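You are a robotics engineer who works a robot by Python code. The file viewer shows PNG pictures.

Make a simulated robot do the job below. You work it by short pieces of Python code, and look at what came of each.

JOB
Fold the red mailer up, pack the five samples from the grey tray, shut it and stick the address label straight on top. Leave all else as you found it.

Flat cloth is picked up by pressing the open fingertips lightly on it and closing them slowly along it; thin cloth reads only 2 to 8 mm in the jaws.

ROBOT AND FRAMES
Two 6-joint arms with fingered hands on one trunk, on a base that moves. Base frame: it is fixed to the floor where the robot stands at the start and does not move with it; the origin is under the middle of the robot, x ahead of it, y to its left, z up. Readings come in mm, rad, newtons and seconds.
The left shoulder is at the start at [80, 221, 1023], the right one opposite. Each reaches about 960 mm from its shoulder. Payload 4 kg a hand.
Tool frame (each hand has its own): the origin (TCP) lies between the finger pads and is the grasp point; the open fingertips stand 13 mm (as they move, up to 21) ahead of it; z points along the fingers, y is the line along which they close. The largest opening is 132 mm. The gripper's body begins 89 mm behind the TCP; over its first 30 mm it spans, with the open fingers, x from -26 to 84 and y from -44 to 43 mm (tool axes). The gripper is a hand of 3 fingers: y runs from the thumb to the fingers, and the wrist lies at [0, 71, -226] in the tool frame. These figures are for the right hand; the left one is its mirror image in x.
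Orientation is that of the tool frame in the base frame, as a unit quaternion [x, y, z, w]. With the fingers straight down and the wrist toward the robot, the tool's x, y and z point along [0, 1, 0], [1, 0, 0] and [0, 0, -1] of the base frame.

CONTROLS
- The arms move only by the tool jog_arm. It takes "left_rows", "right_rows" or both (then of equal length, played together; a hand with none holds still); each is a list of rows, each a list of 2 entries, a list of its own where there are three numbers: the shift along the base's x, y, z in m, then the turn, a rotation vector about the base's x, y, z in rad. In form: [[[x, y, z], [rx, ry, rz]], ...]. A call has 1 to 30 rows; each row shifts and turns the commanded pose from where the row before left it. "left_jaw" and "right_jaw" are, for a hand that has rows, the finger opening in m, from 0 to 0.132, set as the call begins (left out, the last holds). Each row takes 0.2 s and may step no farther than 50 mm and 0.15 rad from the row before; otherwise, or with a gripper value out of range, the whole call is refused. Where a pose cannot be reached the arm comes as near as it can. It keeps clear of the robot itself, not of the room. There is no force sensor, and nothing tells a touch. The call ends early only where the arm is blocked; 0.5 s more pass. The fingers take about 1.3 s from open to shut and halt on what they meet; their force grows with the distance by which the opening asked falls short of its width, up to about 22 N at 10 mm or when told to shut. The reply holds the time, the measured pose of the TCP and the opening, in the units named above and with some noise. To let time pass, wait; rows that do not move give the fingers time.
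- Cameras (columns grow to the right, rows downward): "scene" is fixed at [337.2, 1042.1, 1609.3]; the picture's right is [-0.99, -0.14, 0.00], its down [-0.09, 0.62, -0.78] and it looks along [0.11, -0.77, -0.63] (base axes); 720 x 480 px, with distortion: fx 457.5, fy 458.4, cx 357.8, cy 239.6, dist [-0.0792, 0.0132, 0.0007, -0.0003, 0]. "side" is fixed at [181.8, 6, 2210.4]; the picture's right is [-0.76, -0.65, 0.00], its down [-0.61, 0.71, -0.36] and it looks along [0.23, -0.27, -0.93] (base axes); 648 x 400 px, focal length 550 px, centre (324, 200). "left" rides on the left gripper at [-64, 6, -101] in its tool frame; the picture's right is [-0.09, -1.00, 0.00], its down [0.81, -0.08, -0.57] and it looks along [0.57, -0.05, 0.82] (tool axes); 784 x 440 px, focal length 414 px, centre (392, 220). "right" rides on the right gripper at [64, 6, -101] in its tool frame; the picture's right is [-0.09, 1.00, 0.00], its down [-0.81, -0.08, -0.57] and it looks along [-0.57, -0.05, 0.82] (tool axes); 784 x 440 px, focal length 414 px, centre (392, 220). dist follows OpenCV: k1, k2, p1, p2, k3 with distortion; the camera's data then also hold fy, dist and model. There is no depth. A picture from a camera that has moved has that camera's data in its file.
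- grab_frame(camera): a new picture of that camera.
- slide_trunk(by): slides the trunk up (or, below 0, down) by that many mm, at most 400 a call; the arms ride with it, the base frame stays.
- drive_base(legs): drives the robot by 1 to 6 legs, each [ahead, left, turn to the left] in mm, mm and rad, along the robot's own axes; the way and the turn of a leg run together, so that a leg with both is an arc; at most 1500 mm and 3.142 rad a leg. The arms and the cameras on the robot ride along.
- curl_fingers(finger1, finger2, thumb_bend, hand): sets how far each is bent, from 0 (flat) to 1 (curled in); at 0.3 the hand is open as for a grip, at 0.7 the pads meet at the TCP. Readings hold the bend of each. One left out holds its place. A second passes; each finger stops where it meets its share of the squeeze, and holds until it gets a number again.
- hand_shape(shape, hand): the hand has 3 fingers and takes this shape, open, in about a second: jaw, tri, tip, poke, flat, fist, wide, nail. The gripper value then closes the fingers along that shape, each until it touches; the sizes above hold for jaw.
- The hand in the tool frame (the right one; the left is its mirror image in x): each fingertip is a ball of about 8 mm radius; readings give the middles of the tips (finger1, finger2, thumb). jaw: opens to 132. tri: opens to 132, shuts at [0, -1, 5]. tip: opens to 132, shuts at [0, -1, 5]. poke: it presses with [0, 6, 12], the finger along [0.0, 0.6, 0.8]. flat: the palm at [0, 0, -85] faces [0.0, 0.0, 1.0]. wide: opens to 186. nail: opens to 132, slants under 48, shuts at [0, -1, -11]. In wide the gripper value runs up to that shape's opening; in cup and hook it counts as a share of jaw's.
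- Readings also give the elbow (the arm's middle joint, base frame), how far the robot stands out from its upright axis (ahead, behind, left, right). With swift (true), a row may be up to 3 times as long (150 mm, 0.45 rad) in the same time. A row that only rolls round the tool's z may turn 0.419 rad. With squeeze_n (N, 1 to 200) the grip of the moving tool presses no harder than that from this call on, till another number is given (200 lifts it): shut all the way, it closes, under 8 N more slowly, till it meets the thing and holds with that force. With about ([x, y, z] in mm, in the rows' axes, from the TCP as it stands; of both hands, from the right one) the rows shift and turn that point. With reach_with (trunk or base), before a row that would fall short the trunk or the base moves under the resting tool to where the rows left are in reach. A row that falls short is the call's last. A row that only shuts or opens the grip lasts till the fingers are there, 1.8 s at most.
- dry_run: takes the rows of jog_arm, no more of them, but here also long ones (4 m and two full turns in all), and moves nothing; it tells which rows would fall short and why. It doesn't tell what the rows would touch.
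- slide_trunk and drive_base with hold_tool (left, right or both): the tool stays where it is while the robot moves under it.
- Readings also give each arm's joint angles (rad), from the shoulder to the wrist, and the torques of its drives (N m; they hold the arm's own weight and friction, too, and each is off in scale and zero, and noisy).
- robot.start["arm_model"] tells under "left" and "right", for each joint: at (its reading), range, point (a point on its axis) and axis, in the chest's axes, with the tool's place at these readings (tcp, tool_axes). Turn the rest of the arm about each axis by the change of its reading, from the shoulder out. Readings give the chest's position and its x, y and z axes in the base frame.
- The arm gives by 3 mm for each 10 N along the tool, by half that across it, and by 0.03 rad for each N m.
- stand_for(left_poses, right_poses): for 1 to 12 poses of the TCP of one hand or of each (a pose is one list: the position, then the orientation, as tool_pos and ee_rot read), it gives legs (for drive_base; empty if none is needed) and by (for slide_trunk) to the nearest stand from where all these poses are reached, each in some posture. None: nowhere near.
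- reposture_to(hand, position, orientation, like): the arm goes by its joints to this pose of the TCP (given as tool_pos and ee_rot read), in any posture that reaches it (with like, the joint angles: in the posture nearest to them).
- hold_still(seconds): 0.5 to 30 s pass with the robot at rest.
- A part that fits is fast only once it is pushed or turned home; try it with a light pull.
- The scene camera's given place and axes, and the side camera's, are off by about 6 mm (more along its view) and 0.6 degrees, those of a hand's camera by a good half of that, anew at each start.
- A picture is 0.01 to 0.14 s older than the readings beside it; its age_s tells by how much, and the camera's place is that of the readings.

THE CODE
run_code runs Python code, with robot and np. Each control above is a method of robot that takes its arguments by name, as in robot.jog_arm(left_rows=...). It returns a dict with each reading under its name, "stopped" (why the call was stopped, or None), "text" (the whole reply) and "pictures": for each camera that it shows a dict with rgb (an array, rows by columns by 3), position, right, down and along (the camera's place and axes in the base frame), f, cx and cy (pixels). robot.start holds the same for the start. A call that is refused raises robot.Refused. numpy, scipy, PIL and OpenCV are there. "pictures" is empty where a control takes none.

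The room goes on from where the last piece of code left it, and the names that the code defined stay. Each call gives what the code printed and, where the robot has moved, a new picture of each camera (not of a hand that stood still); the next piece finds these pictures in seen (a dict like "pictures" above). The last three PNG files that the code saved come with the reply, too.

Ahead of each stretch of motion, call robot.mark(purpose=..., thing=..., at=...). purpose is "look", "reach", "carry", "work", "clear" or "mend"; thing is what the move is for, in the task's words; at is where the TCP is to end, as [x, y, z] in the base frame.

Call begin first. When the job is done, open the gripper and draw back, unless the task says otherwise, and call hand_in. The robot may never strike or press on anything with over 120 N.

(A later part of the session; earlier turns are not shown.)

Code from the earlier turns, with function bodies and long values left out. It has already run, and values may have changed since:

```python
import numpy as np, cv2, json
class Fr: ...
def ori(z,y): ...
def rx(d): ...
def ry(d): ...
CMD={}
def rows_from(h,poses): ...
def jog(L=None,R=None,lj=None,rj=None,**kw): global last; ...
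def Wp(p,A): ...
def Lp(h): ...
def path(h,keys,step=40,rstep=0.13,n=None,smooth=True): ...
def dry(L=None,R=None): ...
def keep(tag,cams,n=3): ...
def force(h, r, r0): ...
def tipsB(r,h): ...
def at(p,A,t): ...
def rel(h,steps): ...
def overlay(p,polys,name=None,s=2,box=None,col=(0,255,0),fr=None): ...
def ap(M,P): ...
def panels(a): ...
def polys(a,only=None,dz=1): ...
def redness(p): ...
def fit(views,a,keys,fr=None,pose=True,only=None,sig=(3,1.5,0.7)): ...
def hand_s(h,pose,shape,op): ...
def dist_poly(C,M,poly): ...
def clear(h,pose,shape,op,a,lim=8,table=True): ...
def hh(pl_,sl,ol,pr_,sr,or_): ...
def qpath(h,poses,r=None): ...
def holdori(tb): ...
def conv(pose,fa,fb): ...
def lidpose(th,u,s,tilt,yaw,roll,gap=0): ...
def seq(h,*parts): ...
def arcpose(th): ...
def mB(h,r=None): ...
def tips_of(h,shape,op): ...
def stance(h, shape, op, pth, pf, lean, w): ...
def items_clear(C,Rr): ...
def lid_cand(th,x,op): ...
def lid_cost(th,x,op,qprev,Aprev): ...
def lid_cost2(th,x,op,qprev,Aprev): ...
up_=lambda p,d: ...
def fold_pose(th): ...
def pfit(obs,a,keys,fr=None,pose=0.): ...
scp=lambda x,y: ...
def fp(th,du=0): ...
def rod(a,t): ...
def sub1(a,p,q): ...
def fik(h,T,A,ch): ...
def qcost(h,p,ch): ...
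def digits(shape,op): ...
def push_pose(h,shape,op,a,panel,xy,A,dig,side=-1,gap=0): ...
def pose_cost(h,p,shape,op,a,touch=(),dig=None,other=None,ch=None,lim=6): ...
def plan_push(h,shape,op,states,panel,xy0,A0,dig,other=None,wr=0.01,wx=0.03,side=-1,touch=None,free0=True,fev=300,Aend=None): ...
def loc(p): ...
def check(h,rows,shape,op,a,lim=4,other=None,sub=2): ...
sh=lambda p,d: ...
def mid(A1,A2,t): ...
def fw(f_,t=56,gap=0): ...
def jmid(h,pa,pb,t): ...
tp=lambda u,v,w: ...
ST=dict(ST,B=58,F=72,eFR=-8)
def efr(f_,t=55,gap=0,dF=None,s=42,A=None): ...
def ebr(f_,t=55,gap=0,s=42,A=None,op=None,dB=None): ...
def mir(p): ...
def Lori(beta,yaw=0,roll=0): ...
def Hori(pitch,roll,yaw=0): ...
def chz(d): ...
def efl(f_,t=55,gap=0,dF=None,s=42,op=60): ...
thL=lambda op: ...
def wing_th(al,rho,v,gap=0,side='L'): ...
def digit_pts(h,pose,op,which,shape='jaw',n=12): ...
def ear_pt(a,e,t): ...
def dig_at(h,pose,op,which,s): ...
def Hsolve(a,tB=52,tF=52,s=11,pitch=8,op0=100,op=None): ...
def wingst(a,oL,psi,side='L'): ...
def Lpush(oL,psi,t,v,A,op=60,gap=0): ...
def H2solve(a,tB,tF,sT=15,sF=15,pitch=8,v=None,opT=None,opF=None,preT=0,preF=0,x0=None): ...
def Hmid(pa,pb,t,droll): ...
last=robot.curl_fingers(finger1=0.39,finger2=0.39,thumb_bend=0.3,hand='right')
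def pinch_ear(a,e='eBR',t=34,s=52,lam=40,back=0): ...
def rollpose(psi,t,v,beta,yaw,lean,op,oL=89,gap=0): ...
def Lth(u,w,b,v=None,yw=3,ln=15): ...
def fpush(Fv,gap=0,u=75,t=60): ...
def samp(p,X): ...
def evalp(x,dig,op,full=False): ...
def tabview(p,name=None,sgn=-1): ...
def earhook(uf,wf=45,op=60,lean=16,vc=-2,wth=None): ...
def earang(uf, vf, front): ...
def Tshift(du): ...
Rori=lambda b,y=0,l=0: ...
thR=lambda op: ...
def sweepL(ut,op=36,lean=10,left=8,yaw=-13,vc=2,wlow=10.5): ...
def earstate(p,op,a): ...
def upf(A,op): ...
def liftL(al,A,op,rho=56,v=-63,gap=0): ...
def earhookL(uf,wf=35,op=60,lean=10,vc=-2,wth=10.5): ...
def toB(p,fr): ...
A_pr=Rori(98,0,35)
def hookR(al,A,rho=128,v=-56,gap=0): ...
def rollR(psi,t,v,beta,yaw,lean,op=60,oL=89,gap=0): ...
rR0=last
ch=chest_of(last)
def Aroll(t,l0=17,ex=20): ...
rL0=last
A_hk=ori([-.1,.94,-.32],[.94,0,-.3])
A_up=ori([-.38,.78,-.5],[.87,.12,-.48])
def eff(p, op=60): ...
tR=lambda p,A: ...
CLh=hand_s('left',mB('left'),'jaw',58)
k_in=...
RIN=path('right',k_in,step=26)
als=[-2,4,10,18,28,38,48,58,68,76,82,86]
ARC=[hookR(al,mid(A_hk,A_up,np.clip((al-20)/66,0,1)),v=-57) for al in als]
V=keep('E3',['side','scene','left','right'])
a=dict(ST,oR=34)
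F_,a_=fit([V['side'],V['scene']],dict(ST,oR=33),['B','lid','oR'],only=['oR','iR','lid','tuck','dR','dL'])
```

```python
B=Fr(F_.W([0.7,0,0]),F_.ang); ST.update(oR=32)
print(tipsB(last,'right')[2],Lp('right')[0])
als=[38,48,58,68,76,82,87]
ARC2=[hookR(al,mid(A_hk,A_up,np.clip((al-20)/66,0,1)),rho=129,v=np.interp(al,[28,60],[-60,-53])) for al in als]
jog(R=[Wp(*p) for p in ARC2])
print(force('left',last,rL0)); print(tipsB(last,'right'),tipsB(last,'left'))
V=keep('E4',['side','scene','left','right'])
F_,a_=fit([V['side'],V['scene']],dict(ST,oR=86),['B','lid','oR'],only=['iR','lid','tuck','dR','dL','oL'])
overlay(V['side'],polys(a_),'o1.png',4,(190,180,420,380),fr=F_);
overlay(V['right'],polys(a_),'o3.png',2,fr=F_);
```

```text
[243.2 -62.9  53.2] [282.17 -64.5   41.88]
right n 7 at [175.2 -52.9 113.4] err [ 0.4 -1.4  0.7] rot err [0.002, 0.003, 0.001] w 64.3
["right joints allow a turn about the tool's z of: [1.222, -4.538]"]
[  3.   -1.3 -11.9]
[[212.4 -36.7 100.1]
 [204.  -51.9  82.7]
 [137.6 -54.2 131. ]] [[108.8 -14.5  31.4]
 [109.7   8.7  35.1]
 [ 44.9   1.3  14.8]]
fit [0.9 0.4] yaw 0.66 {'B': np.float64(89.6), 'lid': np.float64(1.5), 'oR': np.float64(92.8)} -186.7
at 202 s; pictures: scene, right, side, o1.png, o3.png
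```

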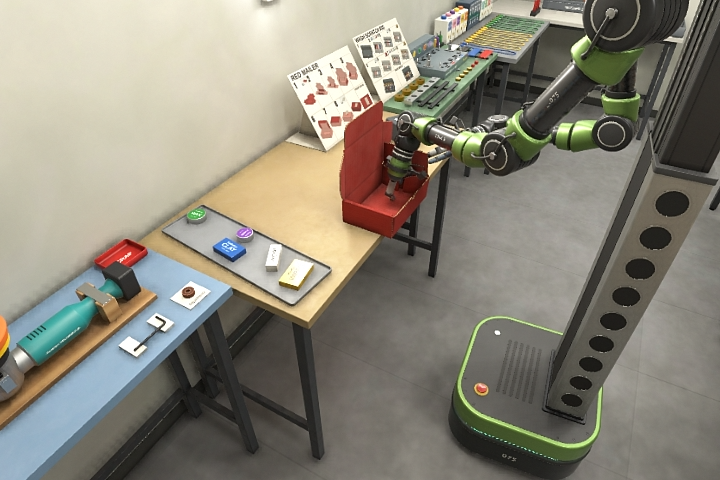

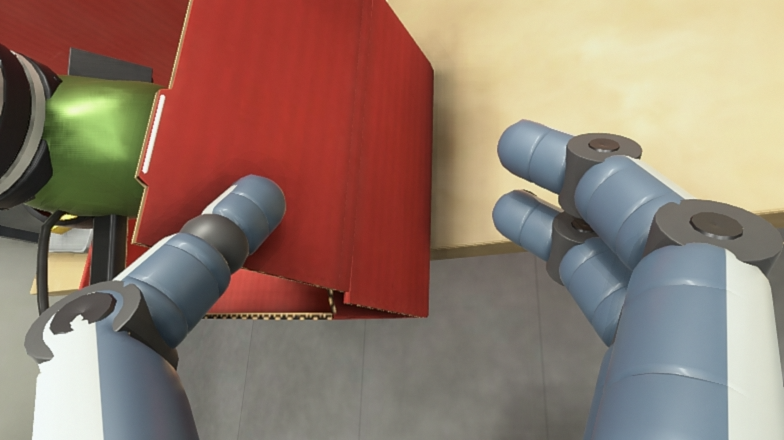

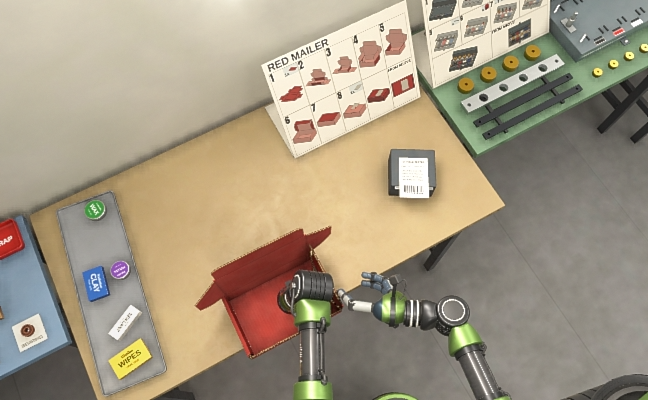

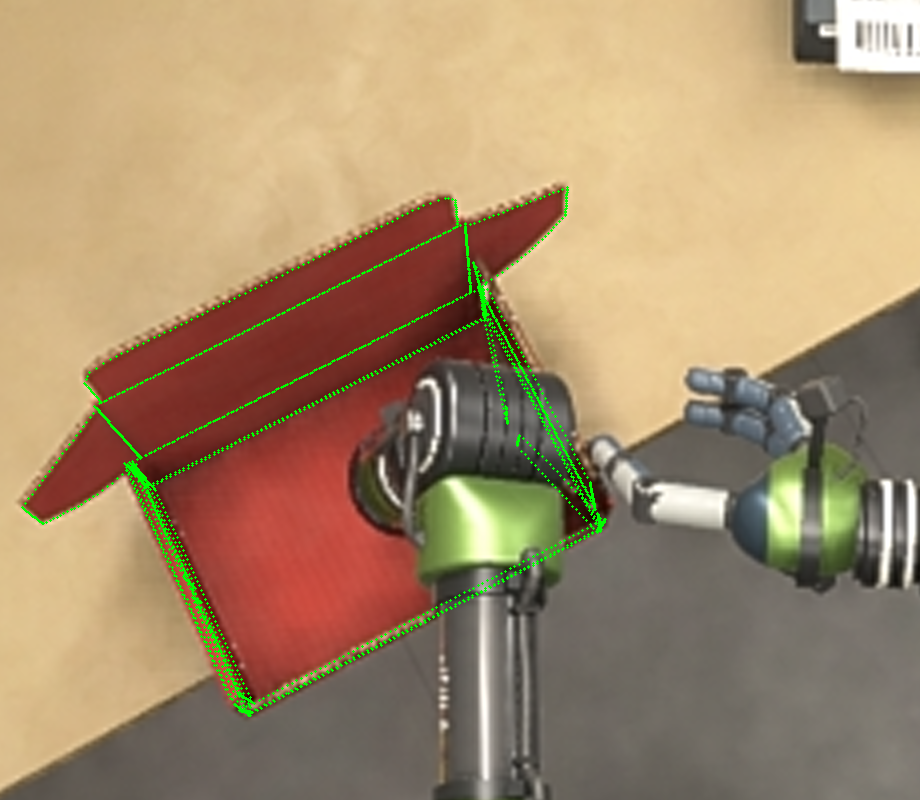

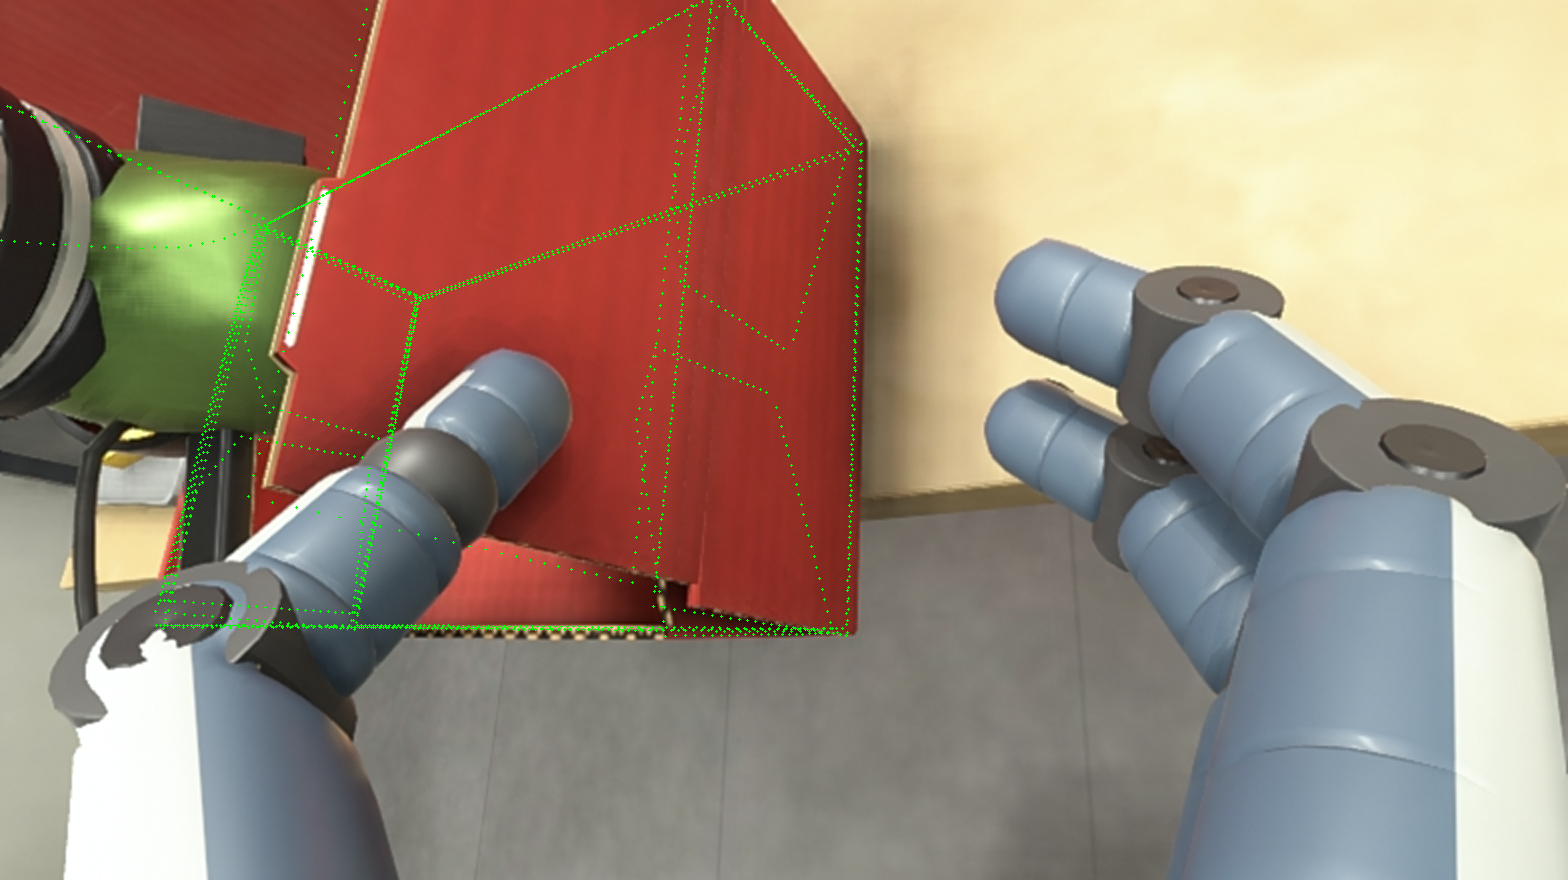

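```python
ST.update(oR=86)
def wingpose(al,v=-53,rho=129): return hookR(al,mid(A_hk,A_up,np.clip((al-20)/66,0,1)),rho=rho,v=v)
BACK=[wingpose(al) for al in (78,66,54,45)]; print([eff(p) for p in BACK])
pL=Lp('left'); print(pL[0],mB('left')[0]); yv=pL[1][:,1]
OUT=[sh(pL,yv*6),sh(pL,yv*12),sh(pL,yv*12+[7,0,16]),sh(pL,yv*12+[14,0,42]),sh(pL,yv*12+[10,0,68])]
a50=dict(ST,oR=50,eFR=87,eBR=87)
for p in OUT[1:]: print(p[0].round(),clear('left',p,'jaw',78,a50,lim=6))
A_hold2=rx(8)@ry(-22)@ori([0,0,-1],[1,0,0])
holdL=at([-22,8,12],A_hold2,thL(0))
print(qcost('left',holdL,ch)[1].round(),clear('left',holdL,'jaw',0,a50,lim=15))
for psi in (30,60,90,120,150): print(psi,clear('left',holdL,'jaw',0,wingst(ST,89,psi,'R'),lim=25))
CMDk=CMD['left']; CMD['left']=Wp(*OUT[-1])
DN=path('left',[(np.array([55,0,100.]),pL[1]),sh(holdL,(12,0,42)),sh(holdL,(0,0,6))],step=32)
check('left',DN,'jaw',50,a50,lim=10); CMD['left']=CMDk
```

```text
[np.float64(80.0), np.float64(70.0), np.float64(59.5), np.float64(51.0)]
[80.05 -2.66 22.61] [76.87 -1.31 27.59]
[91. -3. 27.] {'thd/base+': 3, 'thT/base+': -3, 'f2m/eBR-': 2, 'f2d/eBR-': 0, 'f2T/eBR-': 3, 'f1m/eFR-': -6, 'f1d/eFR-': 0, 'f1T/eFR-': 4, 'f2m/eFR-': 3, 'f2d/eFR-': 6, 'f1T/oR+': 3, 'f2T/oR+': 5, 'thd/table': 5, 'thT/table': -1}
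[98. -3. 43.] {}
[105.  -3.  69.] {}
[101.  -3.  95.] {}
[-21.  20.  65. -20. -82. -72.] {'f1d/base+': 12, 'f1T/base+': 6, 'f2T/base+': 9, 'thd/base+': 5, 'thT/base+': 2, 'f1d/table': 14, 'f1T/table': 8, 'f2T/table': 11, 'thd/table': 7, 'thT/table': 4}
30 {'f1d/base+': 12, 'f1T/base+': 6, 'f2d/base+': 15, 'f2T/base+': 9, 'thm/base+': 15, 'thd/base+': 5, 'thT/base+': 2, 'cam/F+': 17, 'thp/sL-': 22, 'thp/iL-': 22, 'f1d/table': 14, 'f1T/table': 8, 'f2d/table': 17, 'f2T/table': 11, 'thm/table': 17, 'thd/table': 7, 'thT/table': 4}
60 {'f1d/base+': 12, 'f1T/base+': 6, 'f2d/base+': 15, 'f2T/base+': 9, 'thm/base+': 15, 'thd/base+': 5, 'thT/base+': 2, 'cam/F+': 17, 'thp/sL-': 22, 'thp/iL-': 22, 'f1d/table': 14, 'f1T/table': 8, 'f2d/table': 17, 'f2T/table': 11, 'thm/table': 17, 'thd/table': 7, 'thT/table': 4}
90 {'f1d/base+': 12, 'f1T/base+': 6, 'f2d/base+': 15, 'f2T/base+': 9, 'thm/base+': 15, 'thd/base+': 5, 'thT/base+': 2, 'cam/F+': 17, 'thp/sL-': 22, 'thp/iL-': 22, 'f1d/table': 14, 'f1T/table': 8, 'f2d/table': 17, 'f2T/table': 11, 'thm/table': 17, 'thd/table': 7, 'thT/table': 4}
120 {'f1d/base+': 12, 'f1T/base+': 6, 'f2d/base+': 15, 'f2T/base+': 9, 'thm/base+': 15, 'thd/base+': 5, 'thT/base+': 2, 'cam/F+': 17, 'thp/sL-': 22, 'thp/iL-': 22, 'f1d/table': 14, 'f1T/table': 8, 'f2d/table': 17, 'f2T/table': 11, 'thm/table': 17, 'thd/table': 7, 'thT/table': 4}
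150 {'f1d/base+': 12, 'f1T/base+': 6, 'f2d/base+': 15, 'f2T/base+': 9, 'thm/base+': 15, 'thd/base+': 5, 'thT/base+': 2, 'cam/F+': 17, 'thp/sL-': 22, 'thp/iL-': 22, 'f1d/table': 14, 'f1T/table': 8, 'f2d/table': 17, 'f2T/table': 11, 'thm/table': 17, 'thd/table': 7, 'thT/table': 4}
0 [ 70.  -1. 100.] [-31  21  76 -23 -96 -67]    {}
1 [40.  2. 96.] [-28  20  77 -22 -95 -70]    {}
2 [13.  5. 79.] [-24  19  75 -21 -92 -73]    {}
3 [-6.  7. 55.] [-21  19  72 -19 -88 -74]    {}
4 [-15.   7.  25.] [-20  20  66 -19 -83 -73]    {'thd/base+': 3, 'thT/base+': -1, 'thd/table': 5, 'thT/table': 1}
at 202 s; pictures: none, as the robot has not moved
```

```python
jog(R=[Wp(*p) for p in BACK])
robot.mark(purpose='reach',thing='floor of the red mailer (hold it down)',at=Wp(*holdL)[0].round().tolist())
jog(L=[Wp(*p) for p in OUT],lj=76)
V0=keep('E5a',['left'],1)
jog(L=DN,lj=0)
rL0=last; print(tipsB(last,'left'))
V=keep('E5',['side','scene','left','right'])
F_,a_=fit([V['side'],V['scene']],a50,['B','lid','oR'],only=['oR','iR','lid','tuck','dR','dL'])
overlay(V['side'],polys(a_),'o1.png',4,(190,180,420,380),fr=F_);
overlay(V0['left'],polys(a_),'o2.png',2,fr=F_);
overlay(V['left'],polys(a_),'o3.png',2,fr=F_);
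```

```text
right n 4 at [258.5 -55.1  74.4] err [ 0.3 -0.6  1.3] rot err [-0.0, 0.005, 0.006] w 63.8
["right joints allow a turn about the tool's z of: [1.222, -4.538]"]
left n 5 at [99.8 -3.8 94.5] err [-1.5 -0.3 -0.1] rot err [-0.008, 0.0, -0.001] w 75.9
["left joints allow a turn about the tool's z of: [1.745, -4.189]"]
left n 5 at [-17.5   7.3  26.4] err [-2.4  0.3  1.5] rot err [-0.001, 0.0, -0.002] w 35.7
["left joints allow a turn about the tool's z of: [1.396, -4.538]"]
[[  8.6  -5.8  30.3]
 [  9.1  18.3  32.7]
 [-40.7   9.7  12.6]]
fit [0.3 0.4] yaw 0.74 {'B': np.float64(89.2), 'lid': np.float64(1.9), 'oR': np.float64(52.5)} -221.4
at 207 s; pictures: scene, right, left, side, o1.png, o2.png, o3.png
```

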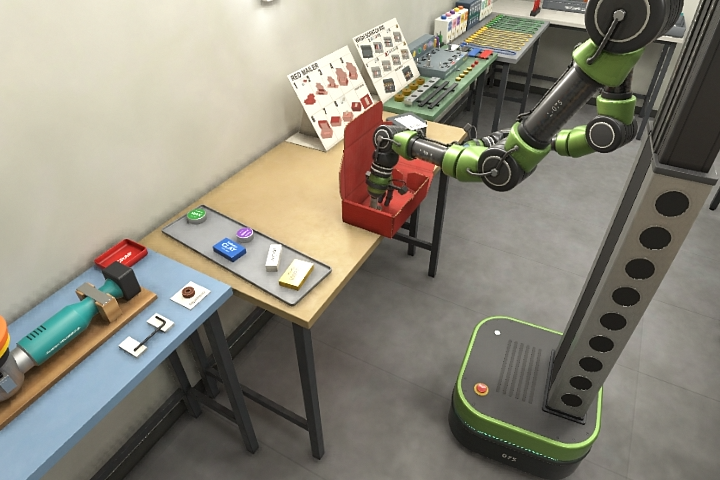

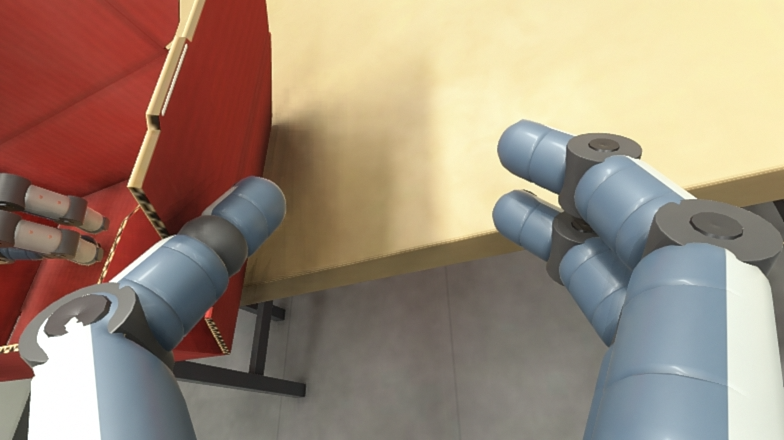

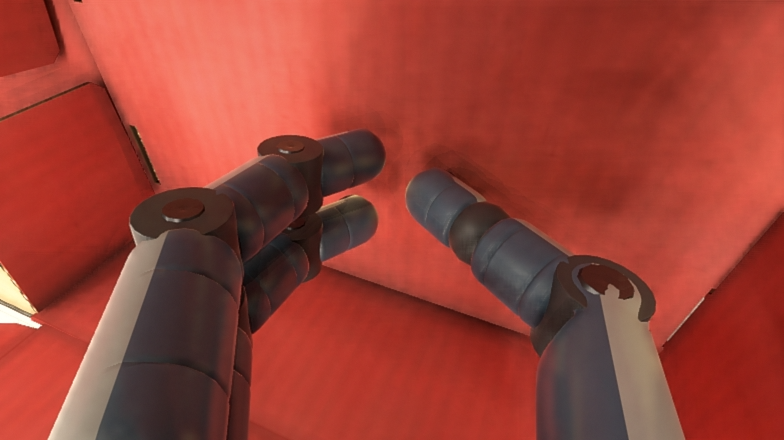

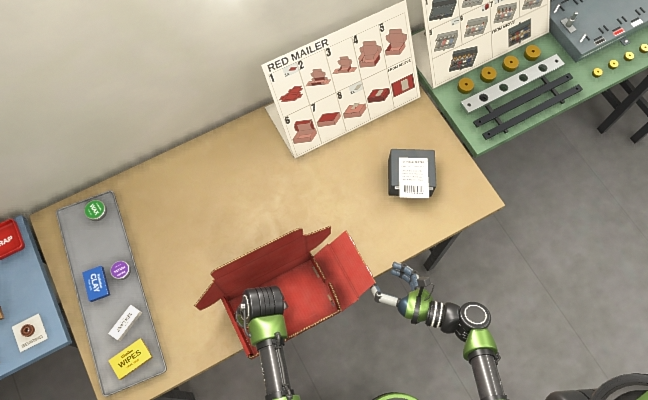

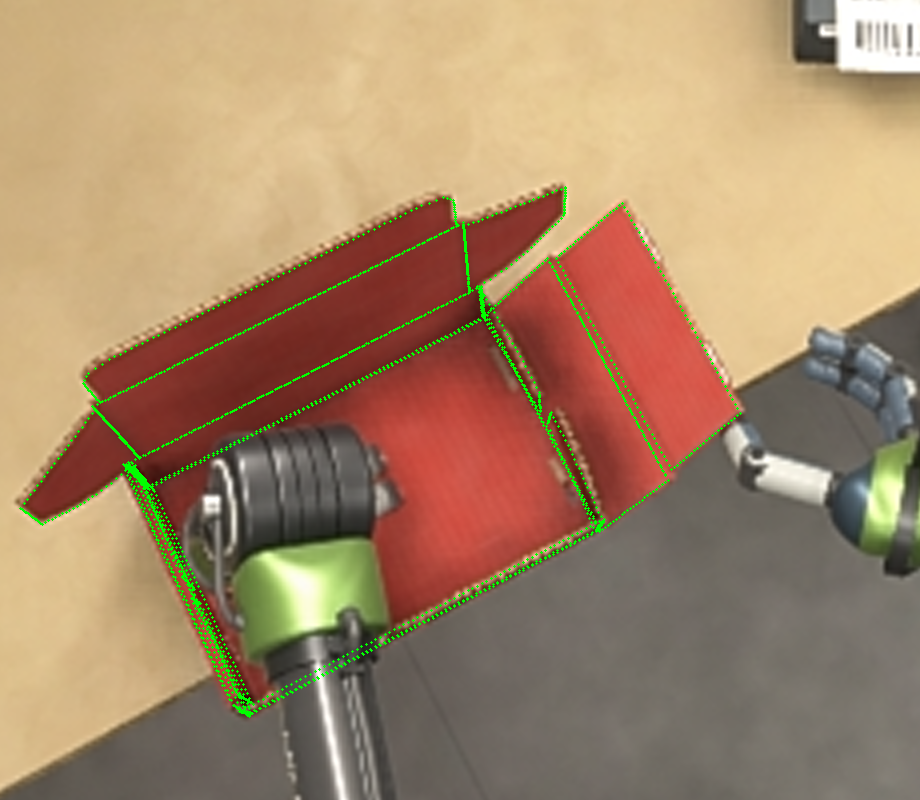

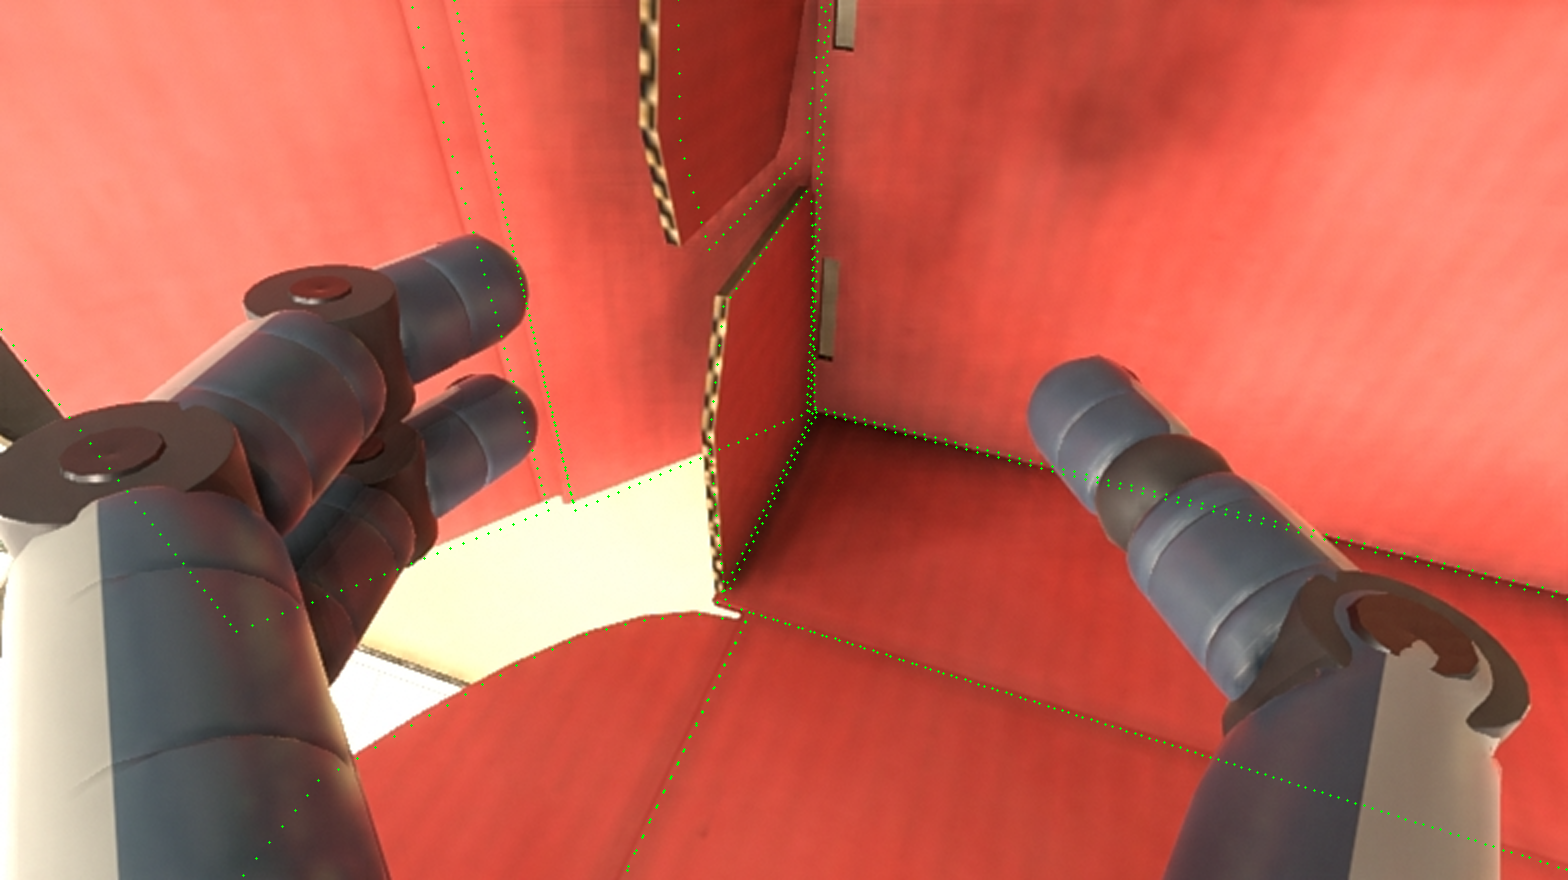

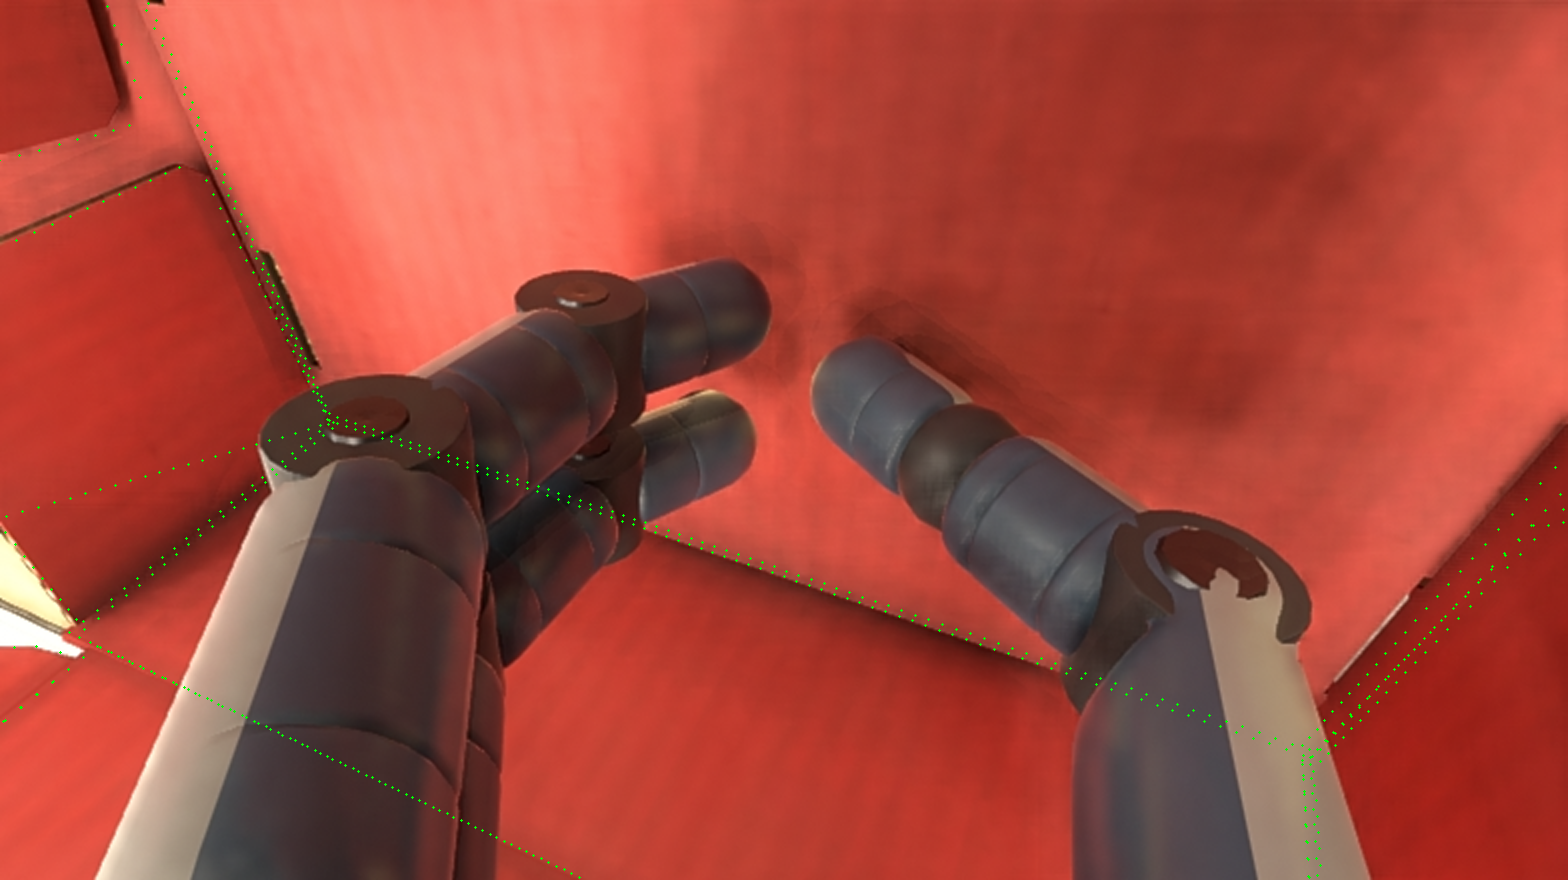

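```python
last=robot.grab_frame(camera='left') if 'left_tool_pos' in robot.grab_frame(camera='left') else last
print(last['left_gripper_width'],tipsB(last,'left'))
B=Fr(F_.W([0.5,0,0]),F_.ang); ST.update(oR=52,eFR=84,eBR=86,B=89.5,lid=1.5)
def wst(oR,psi): return dict(ST,oR=oR,sR=min(psi,90),iR=max(psi-90,0),eFR=max(85,oR),eBR=max(85,oR))
def contactR(a,t,v,A,op=60):
    M=panels(a)['iR'][0]; n=-M[:3,2]; x=v if (M[:3,0]@[0,1,0])>0 else -v
    p=at(ap(M,[(x,t)])[0]+n*9.1,A,thR(op))
    for it in range(4):
        C,Rr,N=hand_s('right',p,'jaw',op); ii=[i for i,k in enumerate(N) if k[:2]=='th']
        d=(dist_poly(C[ii],*panels(a)['iR'])[0]-Rr[ii]).min()-1.1
        p=sh(p,-n*d)
    return p
A0=Lp('right')[1]; A1=Rori(48,28,24); A2=Rori(58,8,15); A3=Rori(89,3,15)
print(A1[:,2],A1[:,1])
SS=[(60,0,47,-52,mid(A0,A1,.25)),(70,0,47,-48,mid(A0,A1,.5)),(80,0,47,-42,mid(A0,A1,.75)),(89,0,48,-36,A1),(89,14,49,-31,mid(A1,A2,.35)),(89,29,50,-26,mid(A1,A2,.7)),(89,44,50,-22,A2),(89,59,51,-19,mid(A2,A3,.17)),(89,74,51,-17,mid(A2,A3,.34)),(89,88,52,-15,mid(A2,A3,.52)),(89,102,52,-14,mid(A2,A3,.68)),(89,116,52,-14,mid(A2,A3,.84)),(89,129,52,-14,A3)]
RL=[contactR(wst(o,p_),t,v,A) for o,p_,t,v,A in SS]
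CLh=hand_s('left',holdL,'jaw',0)
check('right',[Wp(*p) for p in RL],'jaw',60,[wst(s[0],s[1]) for s in SS],lim=8,other=CLh,sub=1)
print([(p[0]+p[1]@thR(60)).round() for p in RL]); print([round(np.linalg.norm(r_[1]),3) for r_ in rows_from('right',[Wp(*p) for p in RL])])
dry(R=[Wp(*p) for p in RL])
```

```text
35.7 [[  8.6  -5.8  30.3]
 [  9.1  18.3  32.7]
 [-40.7   9.7  12.6]]
[-0.45  0.58 -0.68] [ 0.78 -0.11 -0.61]
0 [245. -55.  86.] [ 27 -18  92  90 -71  26]    {'thm/iR-': 1, 'thd/iR-': 7}
1 [224. -52.  98.] [ 24 -17  96  87 -70  39]    {'thm/iR-': 1}
2 [194. -47. 106.] [ 19 -16  98  85 -68  52]    {'thm/iR-': 1, 'thd/iR-': 4, 'thT/iR-': 6}
3 [168. -43. 110.] [ 15 -13  98  84 -68  63]    {'thm/iR-': 3, 'thd/iR-': 2, 'thT/iR-': 1}
4 [156. -36. 114.] [ 13  -9  97  79 -73  70]    {'thd/iR-': 3, 'thT/iR-': 1}
5 [142. -28. 113.] [ 11  -5  95  75 -78  75]    {'thd/iR-': 5, 'thT/iR-': 1}
6 [129. -22. 108.] [  9   0  91  72 -81  78]    {'thd/iR-': 6, 'thT/iR-': 1}
7 [118. -20. 102.] [  5   0  93  66 -78  81]    {'thd/iR-': 7, 'thT/iR-': 1}
8 [110. -18.  93.] [  2   0  93  61 -75  84]    {'thd/iR-': 7, 'thT/iR-': 1}
9 [105. -17.  83.] [ -1   1  93  54 -73  88]    {'f2T/oR-': 6, 'thd/iR-': 7, 'thT/iR-': 1}
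10 [104. -16.  73.] [ -4   1  92  48 -72  91]    {'f2T/oR-': 6, 'thd/iR-': 7, 'thT/iR-': 1}
11 [106. -17.  64.] [ -6   2  92  43 -71  93]    {'thd/iR-': 7, 'thT/iR-': 1}
12 [110. -17.  56.] [ -8   3  91  37 -70  96]    {'thd/iR-': 7, 'thT/iR-': 1}
[array([209., -52., 101.]), array([189., -48., 115.]), array([161., -42., 126.]), array([136., -36., 131.]), array([122., -31., 133.]), array([107., -26., 131.]), array([ 94., -22., 125.]), array([ 81., -19., 116.]), array([ 73., -17., 103.]), array([ 67., -15.,  90.]), array([ 65., -14.,  77.]), array([ 67., -14.,  64.]), array([ 71., -14.,  53.])]
[np.float64(0.148), np.float64(0.148), np.float64(0.148), np.float64(0.148), np.float64(0.129), np.float64(0.129), np.float64(0.111), np.float64(0.089), np.float64(0.089), np.float64(0.095), np.float64(0.084), np.float64(0.084), np.float64(0.084)]
dry: every row is in reach
at 207 s; pictures: scene, side
```

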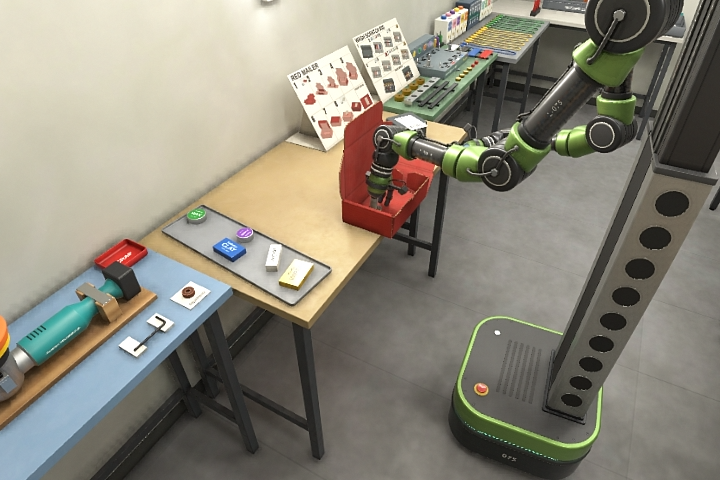

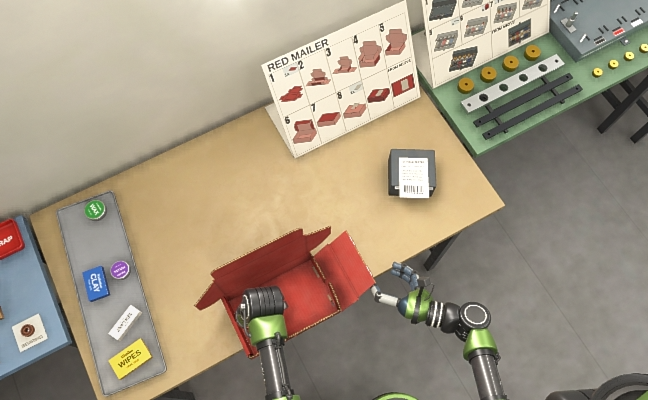

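```python
SS=[(62,0,47,-53,mid(A0,A_up,.3)),(72,0,47,-52,mid(A0,A_up,.6)),(81,0,47,-49,mid(A0,A_up,.95)),(89,0,48,-44,mid(A_up,A2,.14)),(89,10,49,-39,mid(A_up,A2,.31)),(89,21,50,-34,mid(A_up,A2,.48)),(89,33,50,-29,mid(A_up,A2,.65)),(89,45,50,-25,mid(A_up,A2,.82)),(89,57,51,-21,A2),(89,69,51,-18,mid(A2,A3,.25)),(89,81,52,-16,mid(A2,A3,.48)),(89,93,52,-14,mid(A2,A3,.66)),(89,105,52,-14,mid(A2,A3,.8)),(89,117,52,-14,mid(A2,A3,.92)),(89,129,52,-14,A3)]
RL=[contactR(wst(o,p_),t,v,A) for o,p_,t,v,A in SS]
check('right',[Wp(*p) for p in RL],'jaw',60,[wst(s[0],s[1]) for s in SS],lim=8,other=CLh,sub=1)
rots=[round(float(np.linalg.norm(r_[1])),3) for r_ in rows_from('right',[Wp(*p) for p in RL])]; print(rots)
assert max(rots)<0.15
holdL=at([-22,8,6.5],A_hold2,thL(0))
jog(L=[Wp(*sh(holdL,(0,0,4))),Wp(*holdL)],lj=0)
print(force('left',last,rL0),tipsB(last,'left'))
```

```text
0 [239. -54.  92.] [ 26 -18  92  91 -72  20]    {'thm/iR-': 1, 'thd/iR-': 5}
1 [217. -52. 104.] [ 23 -18  94  90 -71  26]    {'thm/iR-': 1, 'thd/iR-': 4}
2 [193. -48. 110.] [ 19 -17  95  89 -71  32]    {'thm/iR-': 1, 'thd/iR-': 4, 'thT/iR-': 5}
3 [172. -43. 114.] [ 15 -15  97  86 -70  41]    {'thm/iR-': 1, 'thd/iR-': 2, 'thT/iR-': 1}
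4 [162. -38. 116.] [ 14 -13  98  82 -71  51]    {'thm/iR-': 5, 'thd/iR-': 2, 'thT/iR-': 1}
5 [150. -33. 117.] [ 12 -10  98  78 -73  59]    {'thd/iR-': 4, 'thT/iR-': 1}
6 [139. -29. 113.] [ 10  -7  96  76 -75  66]    {'thd/iR-': 5, 'thT/iR-': 1}
7 [128. -25. 108.] [  9  -4  94  74 -77  72]    {'thd/iR-': 6, 'thT/iR-': 1}
8 [118. -21. 101.] [  8   0  90  72 -79  77]    {'thd/iR-': 7, 'thT/iR-': 1}
9 [112. -19.  96.] [  3   0  92  64 -76  83]    {'thd/iR-': 7, 'thT/iR-': 1}
10 [107. -18.  89.] [ -1   1  94  55 -74  87]    {'f2T/oR-': 8, 'thd/iR-': 7, 'thT/iR-': 1}
11 [105. -16.  81.] [ -4   1  94  49 -73  91]    {'f2T/oR-': 7, 'thd/iR-': 7, 'thT/iR-': 1}
12 [104. -16.  73.] [ -6   2  93  44 -72  93]    {'f2T/oR-': 7, 'thd/iR-': 7, 'thT/iR-': 1}
13 [106. -17.  65.] [ -8   2  92  40 -71  95]    {'thd/iR-': 7, 'thT/iR-': 1}
14 [110. -17.  56.] [ -8   3  91  37 -70  96]    {'thd/iR-': 7, 'thT/iR-': 1}
[0.075, 0.075, 0.087, 0.096, 0.104, 0.104, 0.104, 0.104, 0.11, 0.131, 0.121, 0.095, 0.074, 0.063, 0.042]
left n 2 at [-16.5   6.   17.4] err [-1.4 -1.1  4. ] rot err [-0.002, -0.002, 0.002] w 0.0
["left joints allow a turn about the tool's z of: [1.396, -4.538]"]
[-2.3  1.4 -2.2] [[-13.6  -5.1  12.6]
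 [-13.5  18.4  15.7]
 [-16.9   6.1  15.9]]
at 208 s; pictures: scene, left, side
```

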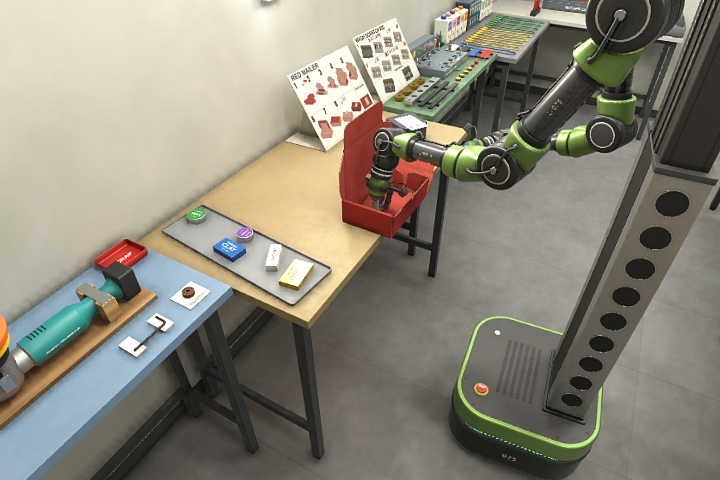

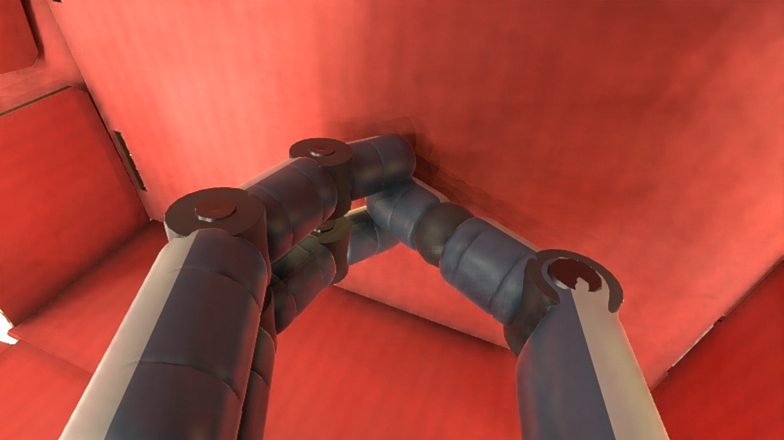

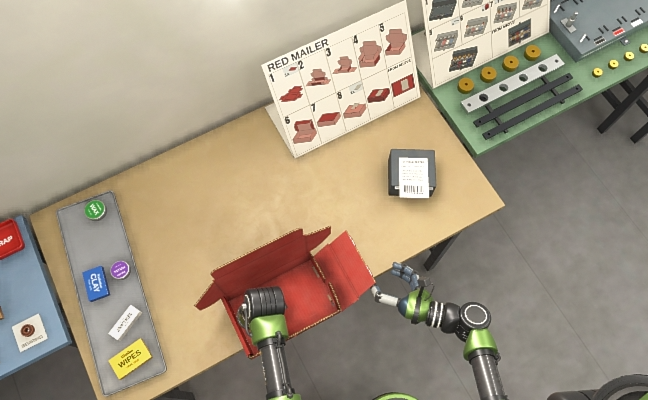

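```python
V=keep('E6',['side','scene','left','right'])
F_,a_=fit([V['side'],V['scene']],ST,['B','lid','oR'],only=['oR','iR','lid','tuck','dR','dL'])
overlay(V['side'],polys(a_),'o1.png',4,(190,180,420,380),fr=F_);
overlay(V['right'],polys(a_),'o2.png',2,fr=F_);
overlay(V['left'],polys(a_),'o3.png',2,fr=F_);
```

```text
fit [-0.5 -0.2] yaw 0.02 {'B': np.float64(88.9), 'lid': np.float64(2.3), 'oR': np.float64(52.5)} -222.0
at 208 s; pictures: o1.png, o2.png, o3.png
```

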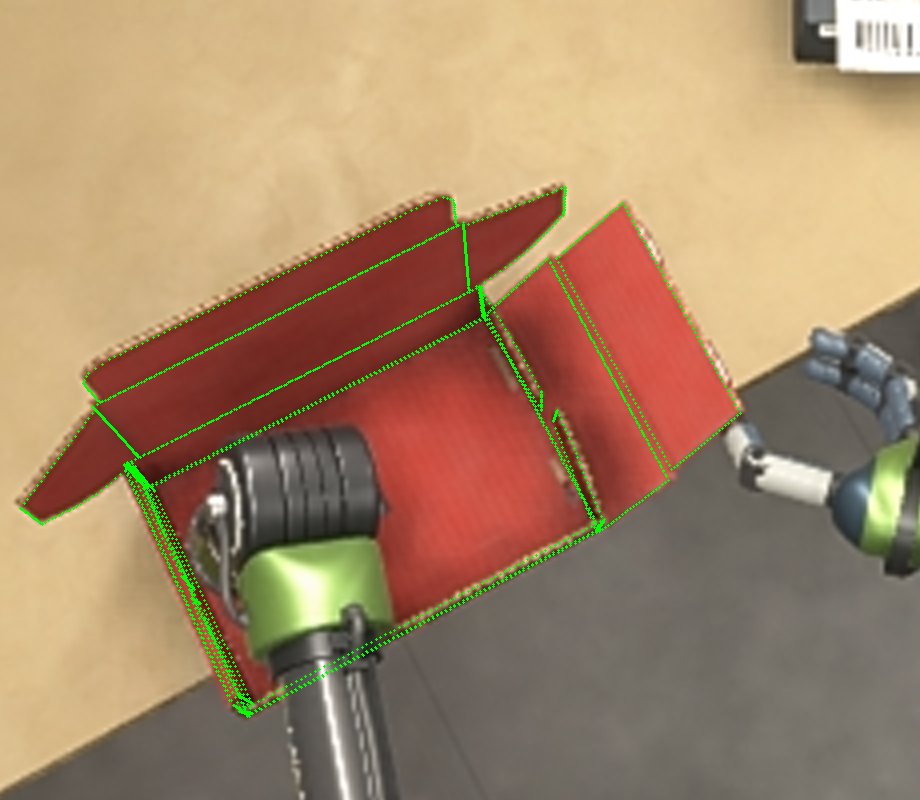

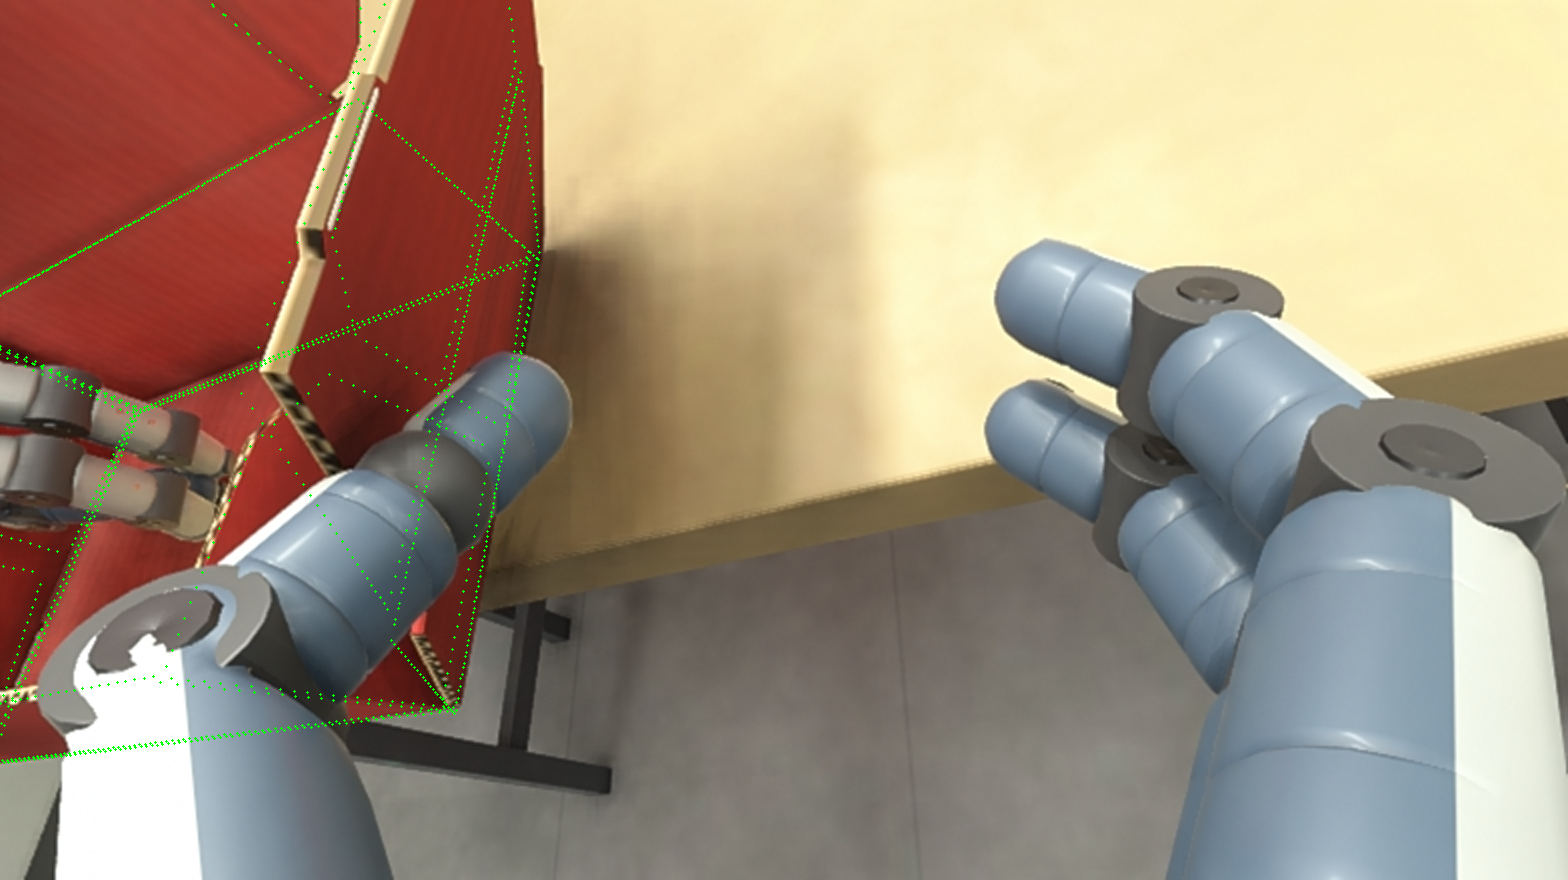

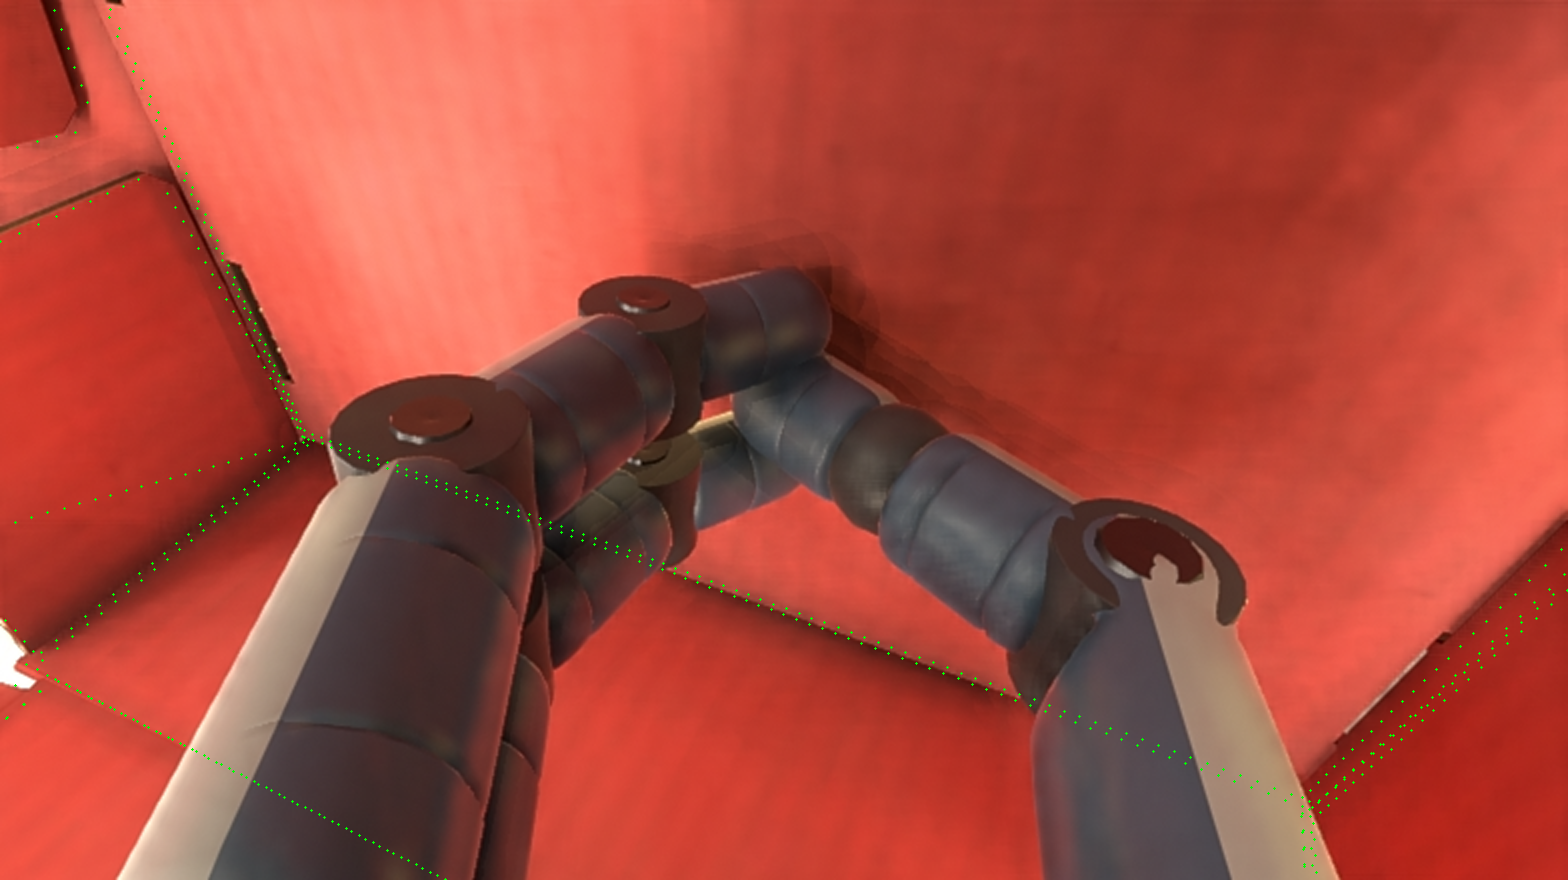

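```python
robot.mark(purpose='work',thing='right inner wall of the red mailer',at=B.W([120.5,-12,26]).round().tolist())
rR1=last
jog(L=rel('left',[(0,0,-2.2)]),R=[Wp(*p) for p in RL[:8]])
print(force('left',last,rL0),tipsB(last,'right'))
V=keep('E7',['side','scene','left','right'])
a=wst(89,45)
F_,a_=fit([V['side'],V['scene']],a,['B','lid'],only=['lid','tuck','dR','dL','oL','F'])
overlay(V['side'],polys(a_),'o1.png',4,(190,180,420,380));
overlay(V['right'],polys(a_),'o2.png',2);
overlay(V['left'],polys(a_),'o3.png',2);
```

```text
left n 8 at [-16.6   8.8  16.4] err [-1.5  1.8  5.2] rot err [-0.004, -0.005, 0.003] w 0.0
right n 8 at [128.6 -26.3 107.8] err [ 0.4 -1.2  0.1] rot err [0.003, 0.004, -0.004] w 63.9
["left joints allow a turn about the tool's z of: [1.396, -4.538]", "right joints allow a turn about the tool's z of: [1.222, -4.538]"]
[-2.3  2.  -6.4] [[163.1 -11.8  87.4]
 [158.1 -34.4  78.9]
 [ 90.7 -25.6 126.1]]
fit [ -1.2 -11.8] yaw 0.11 {'B': np.float64(78.9), 'lid': np.float64(12.3)} -156.1
at 211 s; pictures: scene, right, side, o1.png, o2.png, o3.png
```

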